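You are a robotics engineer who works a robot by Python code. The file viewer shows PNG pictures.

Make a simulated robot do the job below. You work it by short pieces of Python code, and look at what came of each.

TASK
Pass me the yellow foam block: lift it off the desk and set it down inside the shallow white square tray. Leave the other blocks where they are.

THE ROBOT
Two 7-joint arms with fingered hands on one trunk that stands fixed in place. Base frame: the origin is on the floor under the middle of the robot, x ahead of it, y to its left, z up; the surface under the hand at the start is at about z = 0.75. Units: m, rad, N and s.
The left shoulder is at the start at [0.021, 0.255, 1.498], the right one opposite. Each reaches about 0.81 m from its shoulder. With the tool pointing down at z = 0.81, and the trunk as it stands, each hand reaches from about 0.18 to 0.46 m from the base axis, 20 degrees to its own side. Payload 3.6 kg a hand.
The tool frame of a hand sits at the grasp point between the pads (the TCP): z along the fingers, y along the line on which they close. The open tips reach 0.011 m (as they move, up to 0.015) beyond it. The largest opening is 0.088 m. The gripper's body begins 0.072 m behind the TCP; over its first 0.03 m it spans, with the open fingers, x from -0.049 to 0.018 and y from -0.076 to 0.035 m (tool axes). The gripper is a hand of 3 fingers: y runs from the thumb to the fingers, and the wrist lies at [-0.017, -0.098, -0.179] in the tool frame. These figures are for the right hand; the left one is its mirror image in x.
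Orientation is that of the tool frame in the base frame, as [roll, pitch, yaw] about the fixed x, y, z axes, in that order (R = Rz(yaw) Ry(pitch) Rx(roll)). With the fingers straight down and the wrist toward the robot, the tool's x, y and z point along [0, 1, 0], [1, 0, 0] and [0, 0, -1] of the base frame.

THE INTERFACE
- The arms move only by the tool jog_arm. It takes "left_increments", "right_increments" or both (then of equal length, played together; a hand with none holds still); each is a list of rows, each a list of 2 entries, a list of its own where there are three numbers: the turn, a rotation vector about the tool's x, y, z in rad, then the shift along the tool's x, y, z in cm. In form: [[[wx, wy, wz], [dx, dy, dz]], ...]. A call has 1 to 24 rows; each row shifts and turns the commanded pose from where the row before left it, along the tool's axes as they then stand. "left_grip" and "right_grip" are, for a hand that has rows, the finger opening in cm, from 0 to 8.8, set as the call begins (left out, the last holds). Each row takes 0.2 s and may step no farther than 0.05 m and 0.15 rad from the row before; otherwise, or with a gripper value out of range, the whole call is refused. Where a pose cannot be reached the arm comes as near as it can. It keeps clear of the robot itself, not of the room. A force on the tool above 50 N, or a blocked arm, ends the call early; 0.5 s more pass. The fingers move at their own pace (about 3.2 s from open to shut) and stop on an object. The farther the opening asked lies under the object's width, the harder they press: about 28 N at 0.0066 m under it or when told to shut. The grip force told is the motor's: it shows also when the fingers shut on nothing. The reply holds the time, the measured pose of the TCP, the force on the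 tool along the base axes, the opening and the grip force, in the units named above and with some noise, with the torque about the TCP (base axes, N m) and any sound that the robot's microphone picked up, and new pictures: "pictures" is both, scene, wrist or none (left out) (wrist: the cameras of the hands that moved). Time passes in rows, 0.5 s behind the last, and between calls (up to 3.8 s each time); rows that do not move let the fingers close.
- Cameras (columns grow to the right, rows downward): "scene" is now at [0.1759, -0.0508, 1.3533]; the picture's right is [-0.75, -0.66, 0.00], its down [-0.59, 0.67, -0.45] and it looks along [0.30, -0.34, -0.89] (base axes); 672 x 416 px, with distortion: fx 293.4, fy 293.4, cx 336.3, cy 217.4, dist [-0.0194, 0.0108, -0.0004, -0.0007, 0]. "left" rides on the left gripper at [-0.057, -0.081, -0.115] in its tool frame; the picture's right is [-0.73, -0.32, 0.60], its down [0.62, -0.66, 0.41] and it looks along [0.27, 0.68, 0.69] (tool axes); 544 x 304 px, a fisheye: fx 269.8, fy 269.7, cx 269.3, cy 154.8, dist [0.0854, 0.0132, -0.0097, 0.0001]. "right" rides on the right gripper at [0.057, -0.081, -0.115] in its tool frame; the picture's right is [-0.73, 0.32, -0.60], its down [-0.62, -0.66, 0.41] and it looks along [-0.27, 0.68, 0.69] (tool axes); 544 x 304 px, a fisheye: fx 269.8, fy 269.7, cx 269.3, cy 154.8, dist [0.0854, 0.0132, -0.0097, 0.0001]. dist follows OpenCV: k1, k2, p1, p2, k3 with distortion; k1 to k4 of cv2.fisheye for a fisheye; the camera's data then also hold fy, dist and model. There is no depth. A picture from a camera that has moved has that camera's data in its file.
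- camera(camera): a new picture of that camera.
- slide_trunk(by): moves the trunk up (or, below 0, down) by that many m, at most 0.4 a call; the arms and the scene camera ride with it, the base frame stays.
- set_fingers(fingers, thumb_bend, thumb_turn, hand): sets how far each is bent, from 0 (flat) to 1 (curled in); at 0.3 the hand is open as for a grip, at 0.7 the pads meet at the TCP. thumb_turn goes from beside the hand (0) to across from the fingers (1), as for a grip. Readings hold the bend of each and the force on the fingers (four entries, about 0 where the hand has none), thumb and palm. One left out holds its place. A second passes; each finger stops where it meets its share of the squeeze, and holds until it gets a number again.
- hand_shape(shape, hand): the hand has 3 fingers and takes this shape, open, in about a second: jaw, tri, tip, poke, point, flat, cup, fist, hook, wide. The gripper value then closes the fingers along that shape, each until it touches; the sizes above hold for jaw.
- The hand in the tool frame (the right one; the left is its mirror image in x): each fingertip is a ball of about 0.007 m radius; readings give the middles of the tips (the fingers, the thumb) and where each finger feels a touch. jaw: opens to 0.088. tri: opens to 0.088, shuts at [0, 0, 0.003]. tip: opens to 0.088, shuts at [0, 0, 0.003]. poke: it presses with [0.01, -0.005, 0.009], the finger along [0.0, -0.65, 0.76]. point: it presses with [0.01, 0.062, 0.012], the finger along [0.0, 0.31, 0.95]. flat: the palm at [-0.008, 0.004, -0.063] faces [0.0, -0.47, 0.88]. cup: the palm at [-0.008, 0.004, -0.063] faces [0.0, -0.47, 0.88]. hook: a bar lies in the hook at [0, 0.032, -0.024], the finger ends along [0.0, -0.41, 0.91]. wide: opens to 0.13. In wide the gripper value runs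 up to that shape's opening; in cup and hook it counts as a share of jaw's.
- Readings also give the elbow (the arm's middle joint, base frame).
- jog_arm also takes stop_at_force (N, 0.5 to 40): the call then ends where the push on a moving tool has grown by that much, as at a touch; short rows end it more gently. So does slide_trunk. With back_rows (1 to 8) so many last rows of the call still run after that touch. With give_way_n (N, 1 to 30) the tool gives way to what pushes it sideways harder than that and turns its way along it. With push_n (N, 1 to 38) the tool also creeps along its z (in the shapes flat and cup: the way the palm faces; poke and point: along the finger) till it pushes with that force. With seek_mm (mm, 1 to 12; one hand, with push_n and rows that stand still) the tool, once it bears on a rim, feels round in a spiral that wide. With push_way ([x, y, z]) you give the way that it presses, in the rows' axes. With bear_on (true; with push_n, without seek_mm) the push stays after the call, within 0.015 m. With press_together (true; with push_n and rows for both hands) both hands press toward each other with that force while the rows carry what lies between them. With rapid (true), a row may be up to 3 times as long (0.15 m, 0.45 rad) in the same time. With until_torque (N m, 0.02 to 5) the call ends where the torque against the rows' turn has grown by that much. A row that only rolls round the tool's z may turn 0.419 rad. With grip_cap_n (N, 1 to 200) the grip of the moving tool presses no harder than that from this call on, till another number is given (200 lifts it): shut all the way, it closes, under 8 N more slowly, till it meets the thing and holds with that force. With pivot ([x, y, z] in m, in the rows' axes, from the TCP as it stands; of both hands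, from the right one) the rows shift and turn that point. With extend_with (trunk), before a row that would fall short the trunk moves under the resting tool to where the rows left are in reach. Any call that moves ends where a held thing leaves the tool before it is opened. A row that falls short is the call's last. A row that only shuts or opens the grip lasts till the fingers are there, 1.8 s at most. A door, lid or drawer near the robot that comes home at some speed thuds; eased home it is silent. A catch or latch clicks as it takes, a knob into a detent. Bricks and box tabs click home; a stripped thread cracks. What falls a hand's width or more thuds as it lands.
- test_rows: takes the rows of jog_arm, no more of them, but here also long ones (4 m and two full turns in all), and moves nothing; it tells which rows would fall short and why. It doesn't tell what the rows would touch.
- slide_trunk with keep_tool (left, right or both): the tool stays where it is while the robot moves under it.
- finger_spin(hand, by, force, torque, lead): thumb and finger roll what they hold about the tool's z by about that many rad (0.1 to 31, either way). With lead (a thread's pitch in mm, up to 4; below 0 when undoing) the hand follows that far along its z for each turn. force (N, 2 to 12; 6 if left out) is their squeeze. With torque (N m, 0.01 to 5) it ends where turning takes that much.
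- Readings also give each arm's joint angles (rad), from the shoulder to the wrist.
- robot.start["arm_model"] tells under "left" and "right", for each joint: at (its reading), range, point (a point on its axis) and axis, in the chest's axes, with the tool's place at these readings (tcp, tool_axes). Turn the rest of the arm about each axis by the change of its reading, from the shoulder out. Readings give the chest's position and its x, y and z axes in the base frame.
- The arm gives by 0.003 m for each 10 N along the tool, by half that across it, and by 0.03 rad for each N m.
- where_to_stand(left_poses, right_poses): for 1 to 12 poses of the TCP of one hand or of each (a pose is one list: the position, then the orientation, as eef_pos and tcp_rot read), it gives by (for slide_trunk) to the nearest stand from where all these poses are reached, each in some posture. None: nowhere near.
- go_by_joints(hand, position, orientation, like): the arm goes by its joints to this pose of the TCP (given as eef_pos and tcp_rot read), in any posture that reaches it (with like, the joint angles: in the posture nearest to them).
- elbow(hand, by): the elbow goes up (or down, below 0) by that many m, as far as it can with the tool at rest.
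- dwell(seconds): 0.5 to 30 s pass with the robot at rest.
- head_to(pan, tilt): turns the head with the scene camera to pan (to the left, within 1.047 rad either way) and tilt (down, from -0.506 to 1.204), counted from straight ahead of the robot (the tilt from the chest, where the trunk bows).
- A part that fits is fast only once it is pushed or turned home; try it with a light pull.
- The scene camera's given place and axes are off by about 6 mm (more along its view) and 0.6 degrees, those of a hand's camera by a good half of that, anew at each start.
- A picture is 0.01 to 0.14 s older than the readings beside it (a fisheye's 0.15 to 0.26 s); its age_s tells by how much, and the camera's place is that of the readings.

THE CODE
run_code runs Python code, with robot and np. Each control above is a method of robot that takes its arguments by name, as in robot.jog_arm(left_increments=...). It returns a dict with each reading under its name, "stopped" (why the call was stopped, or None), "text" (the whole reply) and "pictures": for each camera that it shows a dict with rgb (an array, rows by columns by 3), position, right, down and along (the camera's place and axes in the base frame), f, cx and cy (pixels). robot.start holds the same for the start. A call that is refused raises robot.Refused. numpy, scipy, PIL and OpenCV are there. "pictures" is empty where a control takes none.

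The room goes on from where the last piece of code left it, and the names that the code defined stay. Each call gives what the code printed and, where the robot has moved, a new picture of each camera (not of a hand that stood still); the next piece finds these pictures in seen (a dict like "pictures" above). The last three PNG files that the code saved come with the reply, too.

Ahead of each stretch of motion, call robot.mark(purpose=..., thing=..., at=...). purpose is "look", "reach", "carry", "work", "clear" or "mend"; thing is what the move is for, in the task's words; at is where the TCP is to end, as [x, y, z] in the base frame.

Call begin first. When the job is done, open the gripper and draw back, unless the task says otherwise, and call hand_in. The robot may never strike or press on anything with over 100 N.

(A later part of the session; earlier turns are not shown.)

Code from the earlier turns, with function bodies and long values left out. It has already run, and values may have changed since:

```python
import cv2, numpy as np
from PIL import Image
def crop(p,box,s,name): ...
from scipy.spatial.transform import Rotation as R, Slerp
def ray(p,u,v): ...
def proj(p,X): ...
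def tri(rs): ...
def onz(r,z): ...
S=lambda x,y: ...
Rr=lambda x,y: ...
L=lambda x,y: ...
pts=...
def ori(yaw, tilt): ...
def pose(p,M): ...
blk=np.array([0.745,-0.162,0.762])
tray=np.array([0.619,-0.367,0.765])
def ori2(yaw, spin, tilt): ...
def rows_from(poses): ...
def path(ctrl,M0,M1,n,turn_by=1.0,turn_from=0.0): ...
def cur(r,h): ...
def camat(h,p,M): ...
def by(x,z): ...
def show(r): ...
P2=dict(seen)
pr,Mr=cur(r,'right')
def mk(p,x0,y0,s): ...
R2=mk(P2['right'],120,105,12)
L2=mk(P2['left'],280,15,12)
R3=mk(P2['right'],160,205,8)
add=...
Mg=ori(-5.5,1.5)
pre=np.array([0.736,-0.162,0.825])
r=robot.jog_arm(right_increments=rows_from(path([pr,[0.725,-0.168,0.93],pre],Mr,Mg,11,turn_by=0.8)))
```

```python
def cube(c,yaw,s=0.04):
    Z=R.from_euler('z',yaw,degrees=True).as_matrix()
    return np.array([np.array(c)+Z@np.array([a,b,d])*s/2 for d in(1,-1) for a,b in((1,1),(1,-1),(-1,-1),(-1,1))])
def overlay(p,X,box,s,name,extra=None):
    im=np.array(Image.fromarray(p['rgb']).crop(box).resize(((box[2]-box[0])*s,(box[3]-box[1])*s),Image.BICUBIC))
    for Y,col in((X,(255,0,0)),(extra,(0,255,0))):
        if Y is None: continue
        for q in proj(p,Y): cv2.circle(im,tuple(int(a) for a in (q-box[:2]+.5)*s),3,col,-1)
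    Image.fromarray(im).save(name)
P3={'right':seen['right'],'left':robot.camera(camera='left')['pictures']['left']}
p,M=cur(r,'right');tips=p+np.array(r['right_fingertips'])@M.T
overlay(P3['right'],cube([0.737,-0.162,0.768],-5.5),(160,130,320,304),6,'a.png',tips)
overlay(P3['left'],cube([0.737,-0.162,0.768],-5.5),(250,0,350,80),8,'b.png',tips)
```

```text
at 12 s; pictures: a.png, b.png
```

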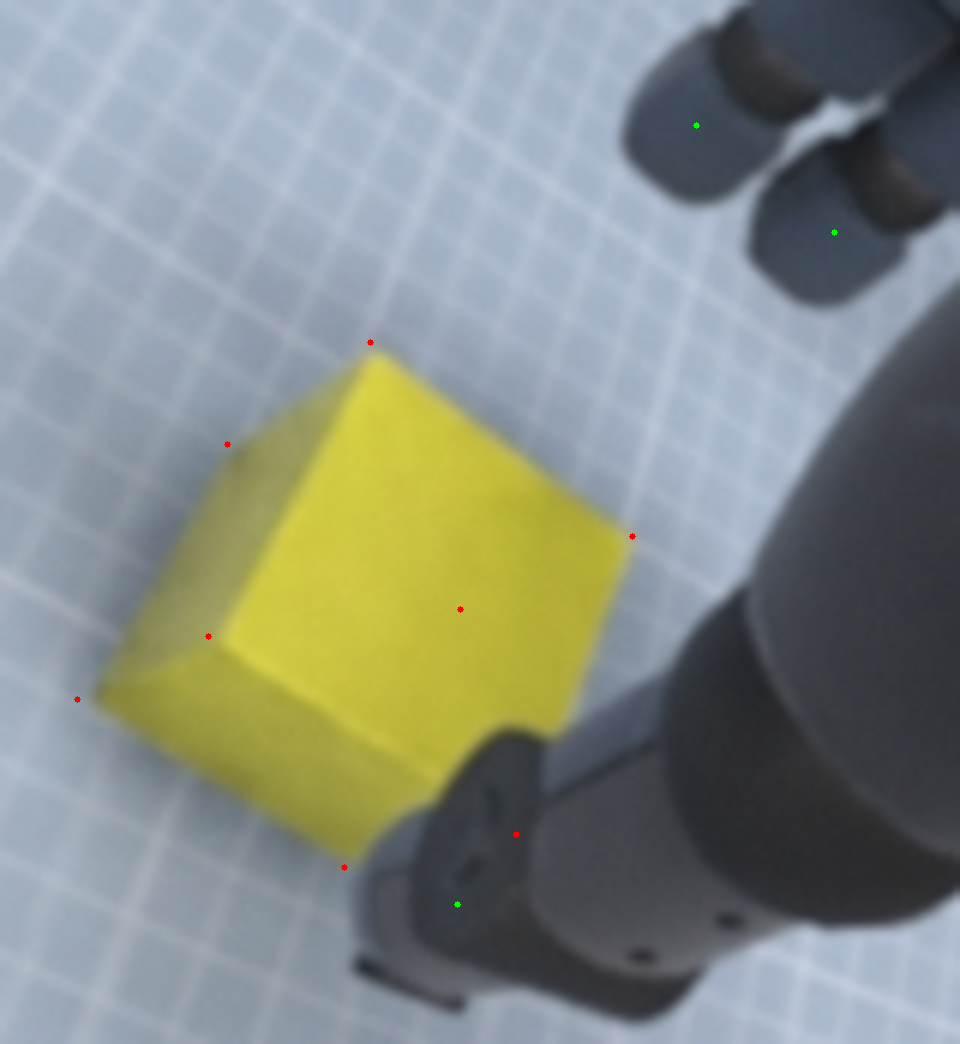

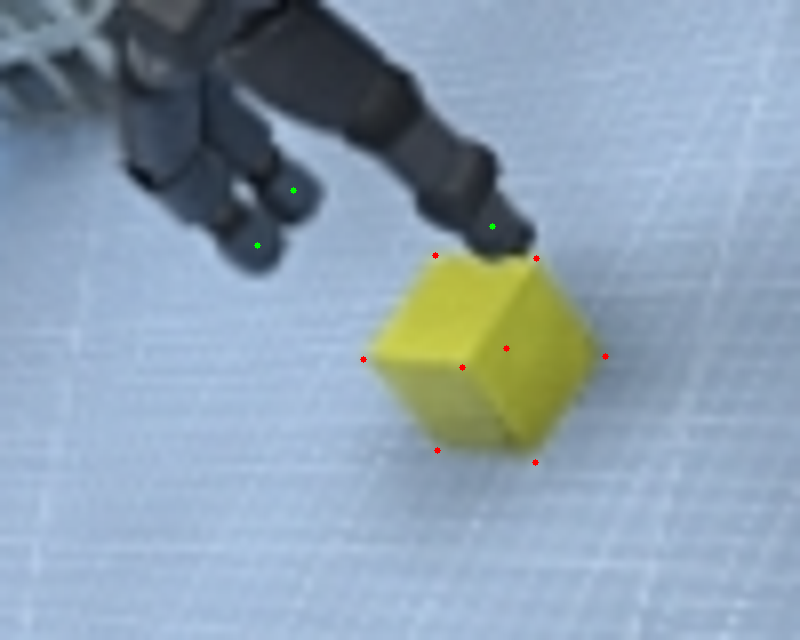

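```python
g=np.array([0.7375,-0.1627,0.771])
robot.mark(purpose='reach',thing='yellow foam block',at=[float(a) for a in g])
r=robot.jog_arm(right_increments=rows_from(path([p,g],M,M,5)))
print(r['stopped'],r['right_eef_pos'],r['right_force'])
if not r['stopped'] and np.linalg.norm(r['right_force'])<4:
    r=robot.jog_arm(right_increments=[[[0,0,0],[0,0,0]]],right_grip=2.8,grip_cap_n=10)
print(r['text'])
```

```text
None [0.7366, -0.1627, 0.771] [-1.1, -0.5, 0.2]
clock: 15.9
left_eef_pos: [0.4097, 0.1705, 1.0011]
left_tcp_rot: [3.139, 0.001, 1.051]
left_force: [-0.3, -0.3, 0.7]
left_mean force: [-0.15, -0.04, -0.16]
left_torque: [0.03, 0.0, 0.01]
left_gripper_width: 0.0875
left_gripper_force: 0.1
left_shape: jaw
left_bend: [0.3, 0.3, 0.97]
left_finger forces: [0.1, 0.0, 0.0, 0.0, 0.0, 0.0]
left_fingertips: [[-0.0097, 0.0512, 0.0028], [0.0105, 0.0506, 0.0031], [-0.0001, -0.0514, 0.0012]]
left_joint angles: [1.148, 0.628, -0.459, 2.468, 1.171, -1.991, 0.752]
left_elbow: [0.3191, 0.4279, 0.9657]
right_eef_pos: [0.7365, -0.1627, 0.7709]
right_tcp_rot: [3.117, 0.001, 1.467]
right_force: [-0.3, 1.0, -0.4]
right_mean force: [-0.14, 0.13, 0.1]
right_torque: [-0.01, 0.0, -0.01]
right_gripper_width: 0.0361
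right_gripper_force: 9.9
right_shape: jaw
right_bend: [0.55, 0.51, 1.0]
right_finger forces: [4.2, 4.1, 0.0, 0.0, 8.4, 0.0]
right_fingertips: [[0.0101, 0.0244, 0.0033], [-0.0101, 0.0238, 0.0027], [-0.0002, -0.0266, 0.0022]]
right_touch: [[0.0102, 0.0193, 0.0035], [-0.0102, 0.0194, 0.0026], [-0.0004, -0.0205, 0.002]]
right_joint angles: [1.183, 0.155, -0.773, 0.913, 0.319, -1.114, 0.646]
right_elbow: [0.3622, -0.2837, 0.9405]
right joints allow a turn about the tool's z of: [0.698, -0.873]
trunk travel left (down, up): [-0.239, 0.518]
chest position: [0.0766, 0.0007, 1.097]
chest axes: [[0.9822, -0.0001, -0.188], [0.0, 1.0, -0.0004], [0.188, 0.0003, 0.9822]]
head pan, tilt: [-0.799, 1.103]
at 16 s; pictures: scene, right
```

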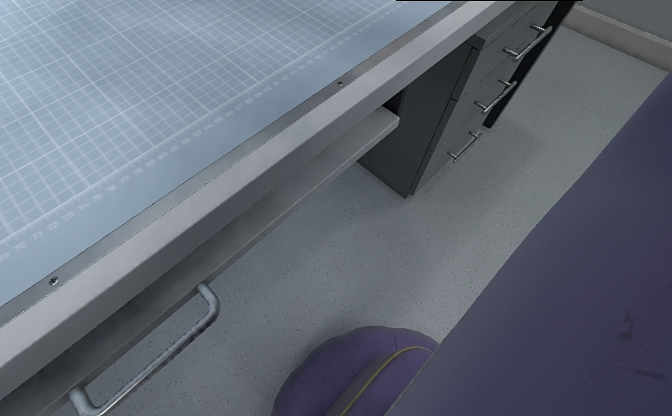

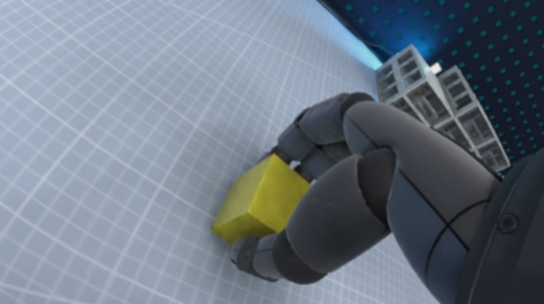

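```python
p,M=cur(r,'right')
tc=np.array([0.617,-0.365,0.797])
robot.mark(purpose='carry',thing='yellow foam block',at=[0.617,-0.365,0.775])
ps=path([p,p+[0,0,0.115],tc+[0,0,0.085],tc],M,M,14)
r=robot.jog_arm(right_increments=rows_from(ps),pictures='wrist')
show(r)
pic=robot.camera(camera='right')['pictures']['right']
T=np.array([[0.7057,-0.3578,0.766],[0.6235,-0.4528,0.766],[0.5289,-0.3731,0.766],[0.6106,-0.2763,0.766]])
overlay(pic,T,(100,80,420,304),4,'a.png',cube(np.array(r['right_eef_pos'])-[0,0,0.003],-5.5,0.039))
```

```text
stopped None
left_eef_pos [0.4099, 0.1696, 1.0016]
left_tcp_rot [3.139, 0.0, 1.049]
left_force [0.8, 0.3, 0.1]
left_gripper_width 0.0875
left_gripper_force 0.1
left_finger forces [0.0, 0.1, 0.1, 0.1, 0.0, 0.1]
left_fingertips [[-0.0097, 0.0512, 0.0028], [0.0105, 0.0506, 0.0031], [-0.0001, -0.0514, 0.0012]]
left_joint angles [1.148, 0.628, -0.459, 2.466, 1.171, -1.991, 0.75]
left_elbow [0.3191, 0.4279, 0.9657]
right_eef_pos [0.6171, -0.367, 0.7964]
right_tcp_rot [3.117, 0.001, 1.467]
right_force [0.4, -0.7, -0.3]
right_gripper_width 0.0353
right_gripper_force 9.8
right_finger forces [4.6, 4.5, 0.0, 0.0, 8.9, 0.1]
right_fingertips [[0.0101, 0.0244, 0.0033], [-0.0101, 0.0238, 0.0027], [-0.0002, -0.0266, 0.0022]]
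right_joint angles [0.806, 0.808, -0.55, 1.648, 0.625, -1.225, 0.564]
right_elbow [0.2411, -0.4673, 0.9202]
right joints allow a turn about the tool's z of [2.443, -1.745]
trunk travel left (down, up) [-0.239, 0.518]
chest position [0.0749, -0.0, 1.097]
chest axes [[0.9822, 0.0, -0.188], [0.0, 1.0, 0.0003], [0.188, -0.0003, 0.9822]]
at 20 s; pictures: scene, right, a.png
```

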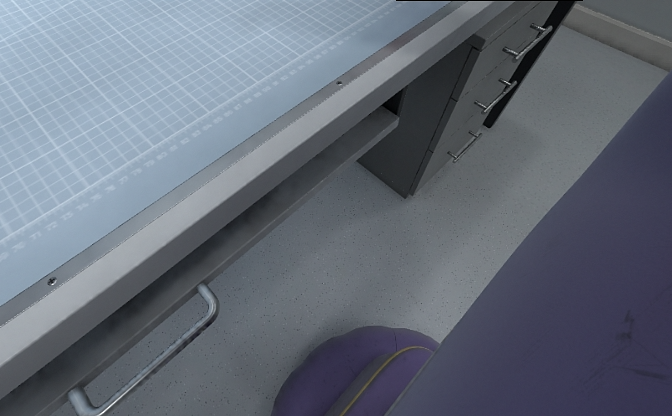

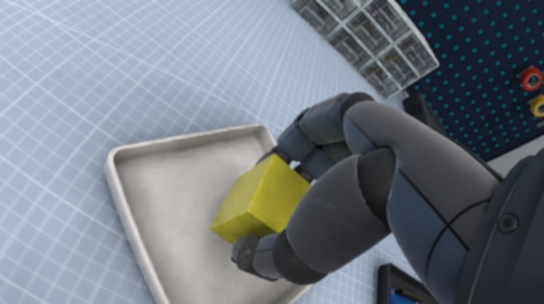

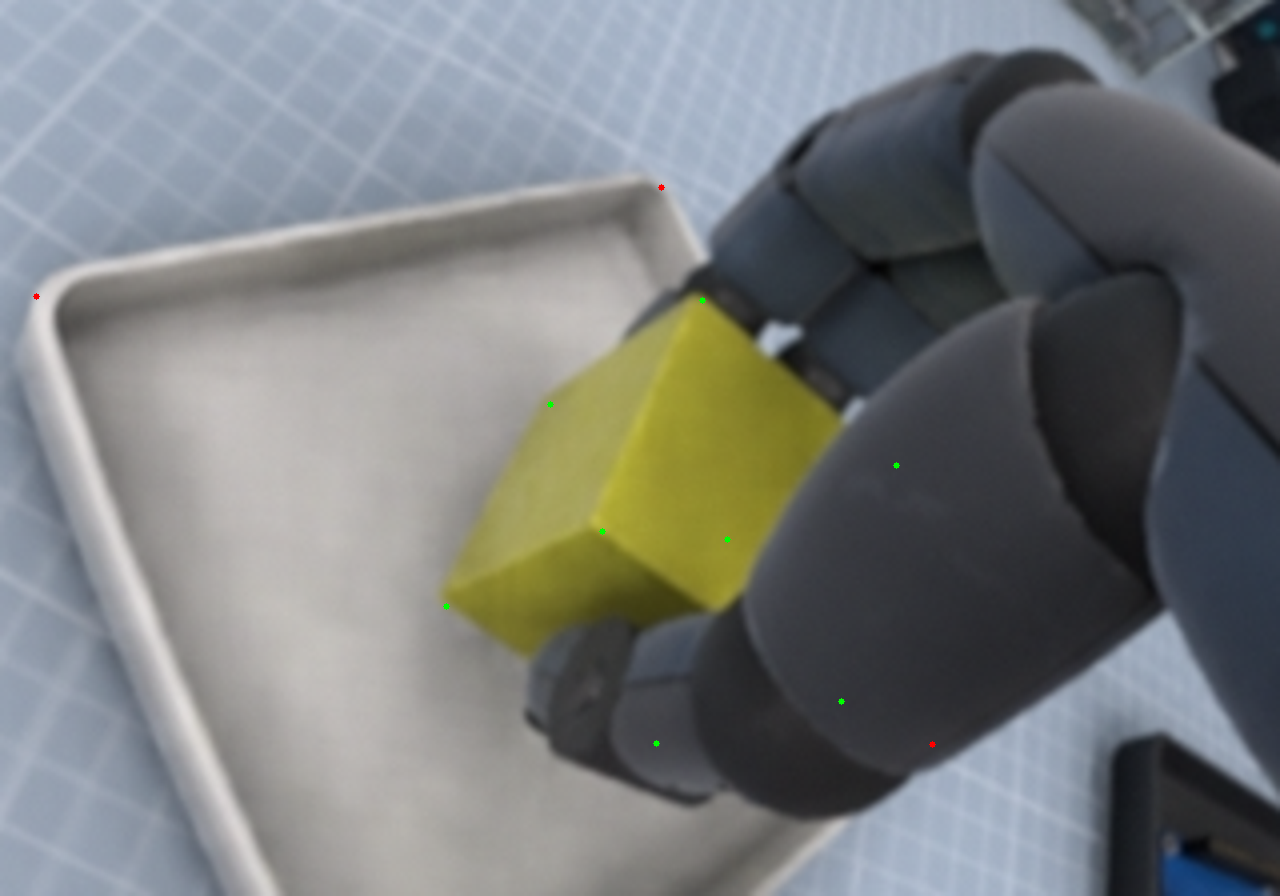

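```python
p,M=cur(r,'right')
rows=[[[0,0,0],[float(a) for a in M.T@[0,0,-d]]] for d in (0.5,0.5,0.4,0.3,0.2,0.15,0.15,0.15,0.15,0.1)]
r=robot.jog_arm(right_increments=rows,stop_at_force=2.5)
print(r['text'])
```

```text
clock: 22.2
left_eef_pos: [0.4099, 0.1697, 1.0015]
left_tcp_rot: [3.141, 0.001, 1.051]
left_force: [0.9, -0.1, -0.2]
left_torque: [-0.01, 0.04, -0.01]
left_gripper_width: 0.0875
left_gripper_force: 0.0
left_shape: jaw
left_bend: [0.3, 0.3, 0.97]
left_finger forces: [0.0, 0.0, 0.1, 0.0, 0.0, 0.0]
left_fingertips: [[-0.0097, 0.0512, 0.0028], [0.0105, 0.0506, 0.0031], [-0.0001, -0.0514, 0.0012]]
left_joint angles: [1.148, 0.628, -0.459, 2.466, 1.171, -1.991, 0.75]
left_elbow: [0.3191, 0.4279, 0.9657]
right_eef_pos: [0.6174, -0.3648, 0.7741]
right_tcp_rot: [3.117, 0.001, 1.467]
right_force: [0.0, 0.8, 0.9]
right_torque: [0.01, 0.02, -0.01]
right_gripper_width: 0.0351
right_gripper_force: 10.3
right_shape: jaw
right_bend: [0.55, 0.53, 1.0]
right_finger forces: [4.7, 4.7, 0.0, 0.0, 9.2, 0.0]
right_fingertips: [[0.0101, 0.0244, 0.0033], [-0.0101, 0.0238, 0.0027], [-0.0002, -0.0266, 0.0022]]
right_touch: [[0.0101, 0.0188, 0.0029], [-0.0105, 0.0191, 0.0037], [-0.0003, -0.0209, 0.0018]]
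right_joint angles: [0.778, 0.792, -0.557, 1.611, 0.6, -1.173, 0.559]
right_elbow: [0.2378, -0.465, 0.9191]
right joints allow a turn about the tool's z of: [2.269, -1.745]
trunk travel left (down, up): [-0.239, 0.518]
chest position: [0.0748, -0.0, 1.097]
chest axes: [[0.9822, 0.0001, -0.1879], [0.0, 1.0, 0.0003], [0.1879, -0.0003, 0.9822]]
head pan, tilt: [-0.799, 1.103]
stopped in row 10 (right hand): the force on the tool changed by as much as was asked; the commanded pose now lies on the row's line, as far along as the tool got
at 22 s; pictures: scene, right
```

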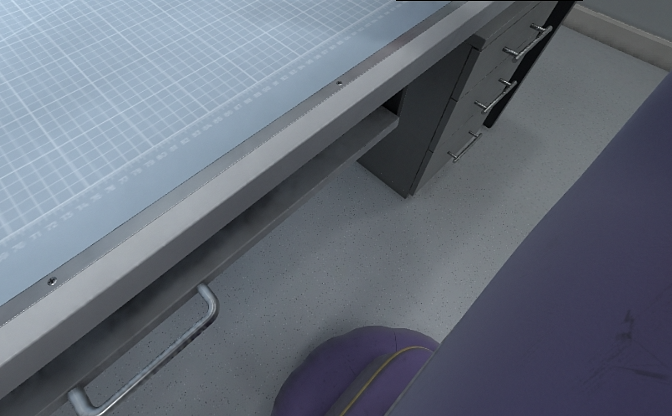

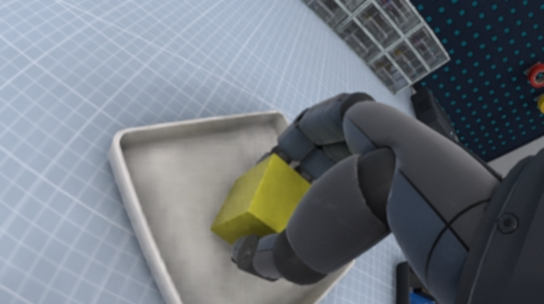

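```python
p,M=cur(r,'right')
end=np.array([0.555,-0.385,0.92])
robot.mark(purpose='clear',thing='yellow foam block',at=[float(a) for a in end])
r=robot.jog_arm(right_increments=[[[0,0,0],[0,0,0]]],right_grip=7.0)
print(r['stopped'],r['right_gripper_width'],r['right_finger forces'])
if r['right_gripper_width']>0.055:
    r=robot.jog_arm(right_increments=rows_from(path([p,p+[0,0,0.07],p+[0,0,0.115],end],M,M,8)))
show(r)
pic=robot.camera(camera='right')['pictures']['right']
overlay(pic,T,(100,80,340,304),4,'a.png',cube([0.6174,-0.3648,0.771],-5.5,0.039))
```

```text
None 0.0702 [0.0, 0.0, 0.1, 0.1, 0.0, 0.0]
stopped None
left_eef_pos [0.41, 0.1696, 1.0015]
left_tcp_rot [3.141, 0.0, 1.051]
left_force [-0.3, -0.1, 1.0]
left_gripper_width 0.0875
left_gripper_force 0.1
left_finger forces [0.0, 0.1, 0.1, 0.0, 0.0, 0.0]
left_fingertips [[-0.0097, 0.0512, 0.0028], [0.0105, 0.0506, 0.0031], [-0.0001, -0.0514, 0.0012]]
left_joint angles [1.148, 0.628, -0.459, 2.466, 1.171, -1.99, 0.75]
left_elbow [0.3191, 0.4279, 0.9657]
right_eef_pos [0.5552, -0.3861, 0.9201]
right_tcp_rot [3.115, 0.001, 1.469]
right_force [-0.2, -0.5, 0.9]
right_gripper_width 0.0703
right_gripper_force 0.1
right_finger forces [0.1, 0.1, 0.0, 0.0, 0.0, 0.0]
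right_fingertips [[0.0099, 0.0417, 0.0045], [-0.0094, 0.0415, 0.0041], [0.0, -0.0431, 0.003]]
right_joint angles [0.843, 1.018, -0.368, 1.965, 0.857, -1.51, 0.613]
right_elbow [0.2169, -0.5142, 0.9734]
right joints allow a turn about the tool's z of [2.443, -3.316]
trunk travel left (down, up) [-0.239, 0.518]
chest position [0.0747, -0.0001, 1.097]
chest axes [[0.9822, 0.0002, -0.1878], [-0.0001, 1.0, 0.0005], [0.1878, -0.0004, 0.9822]]
at 25 s; pictures: scene, right, a.png
```

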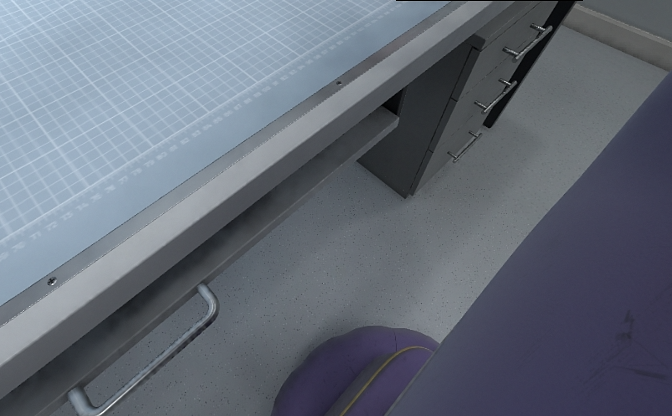

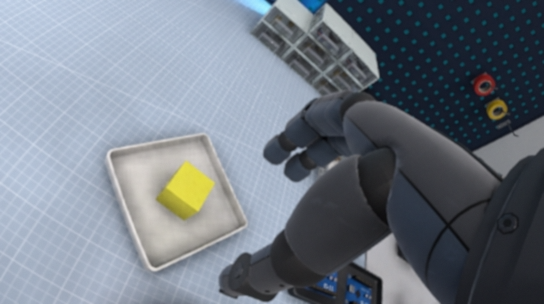

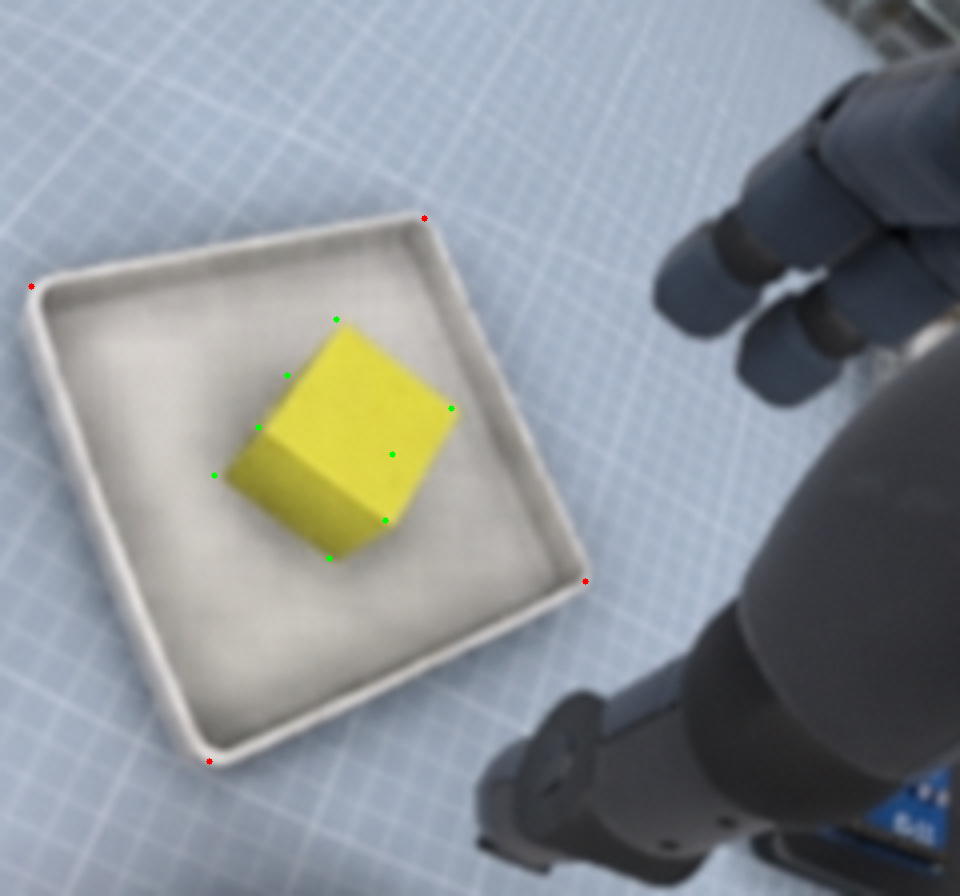

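Request:
hand_in()

```text
Handed in.
```

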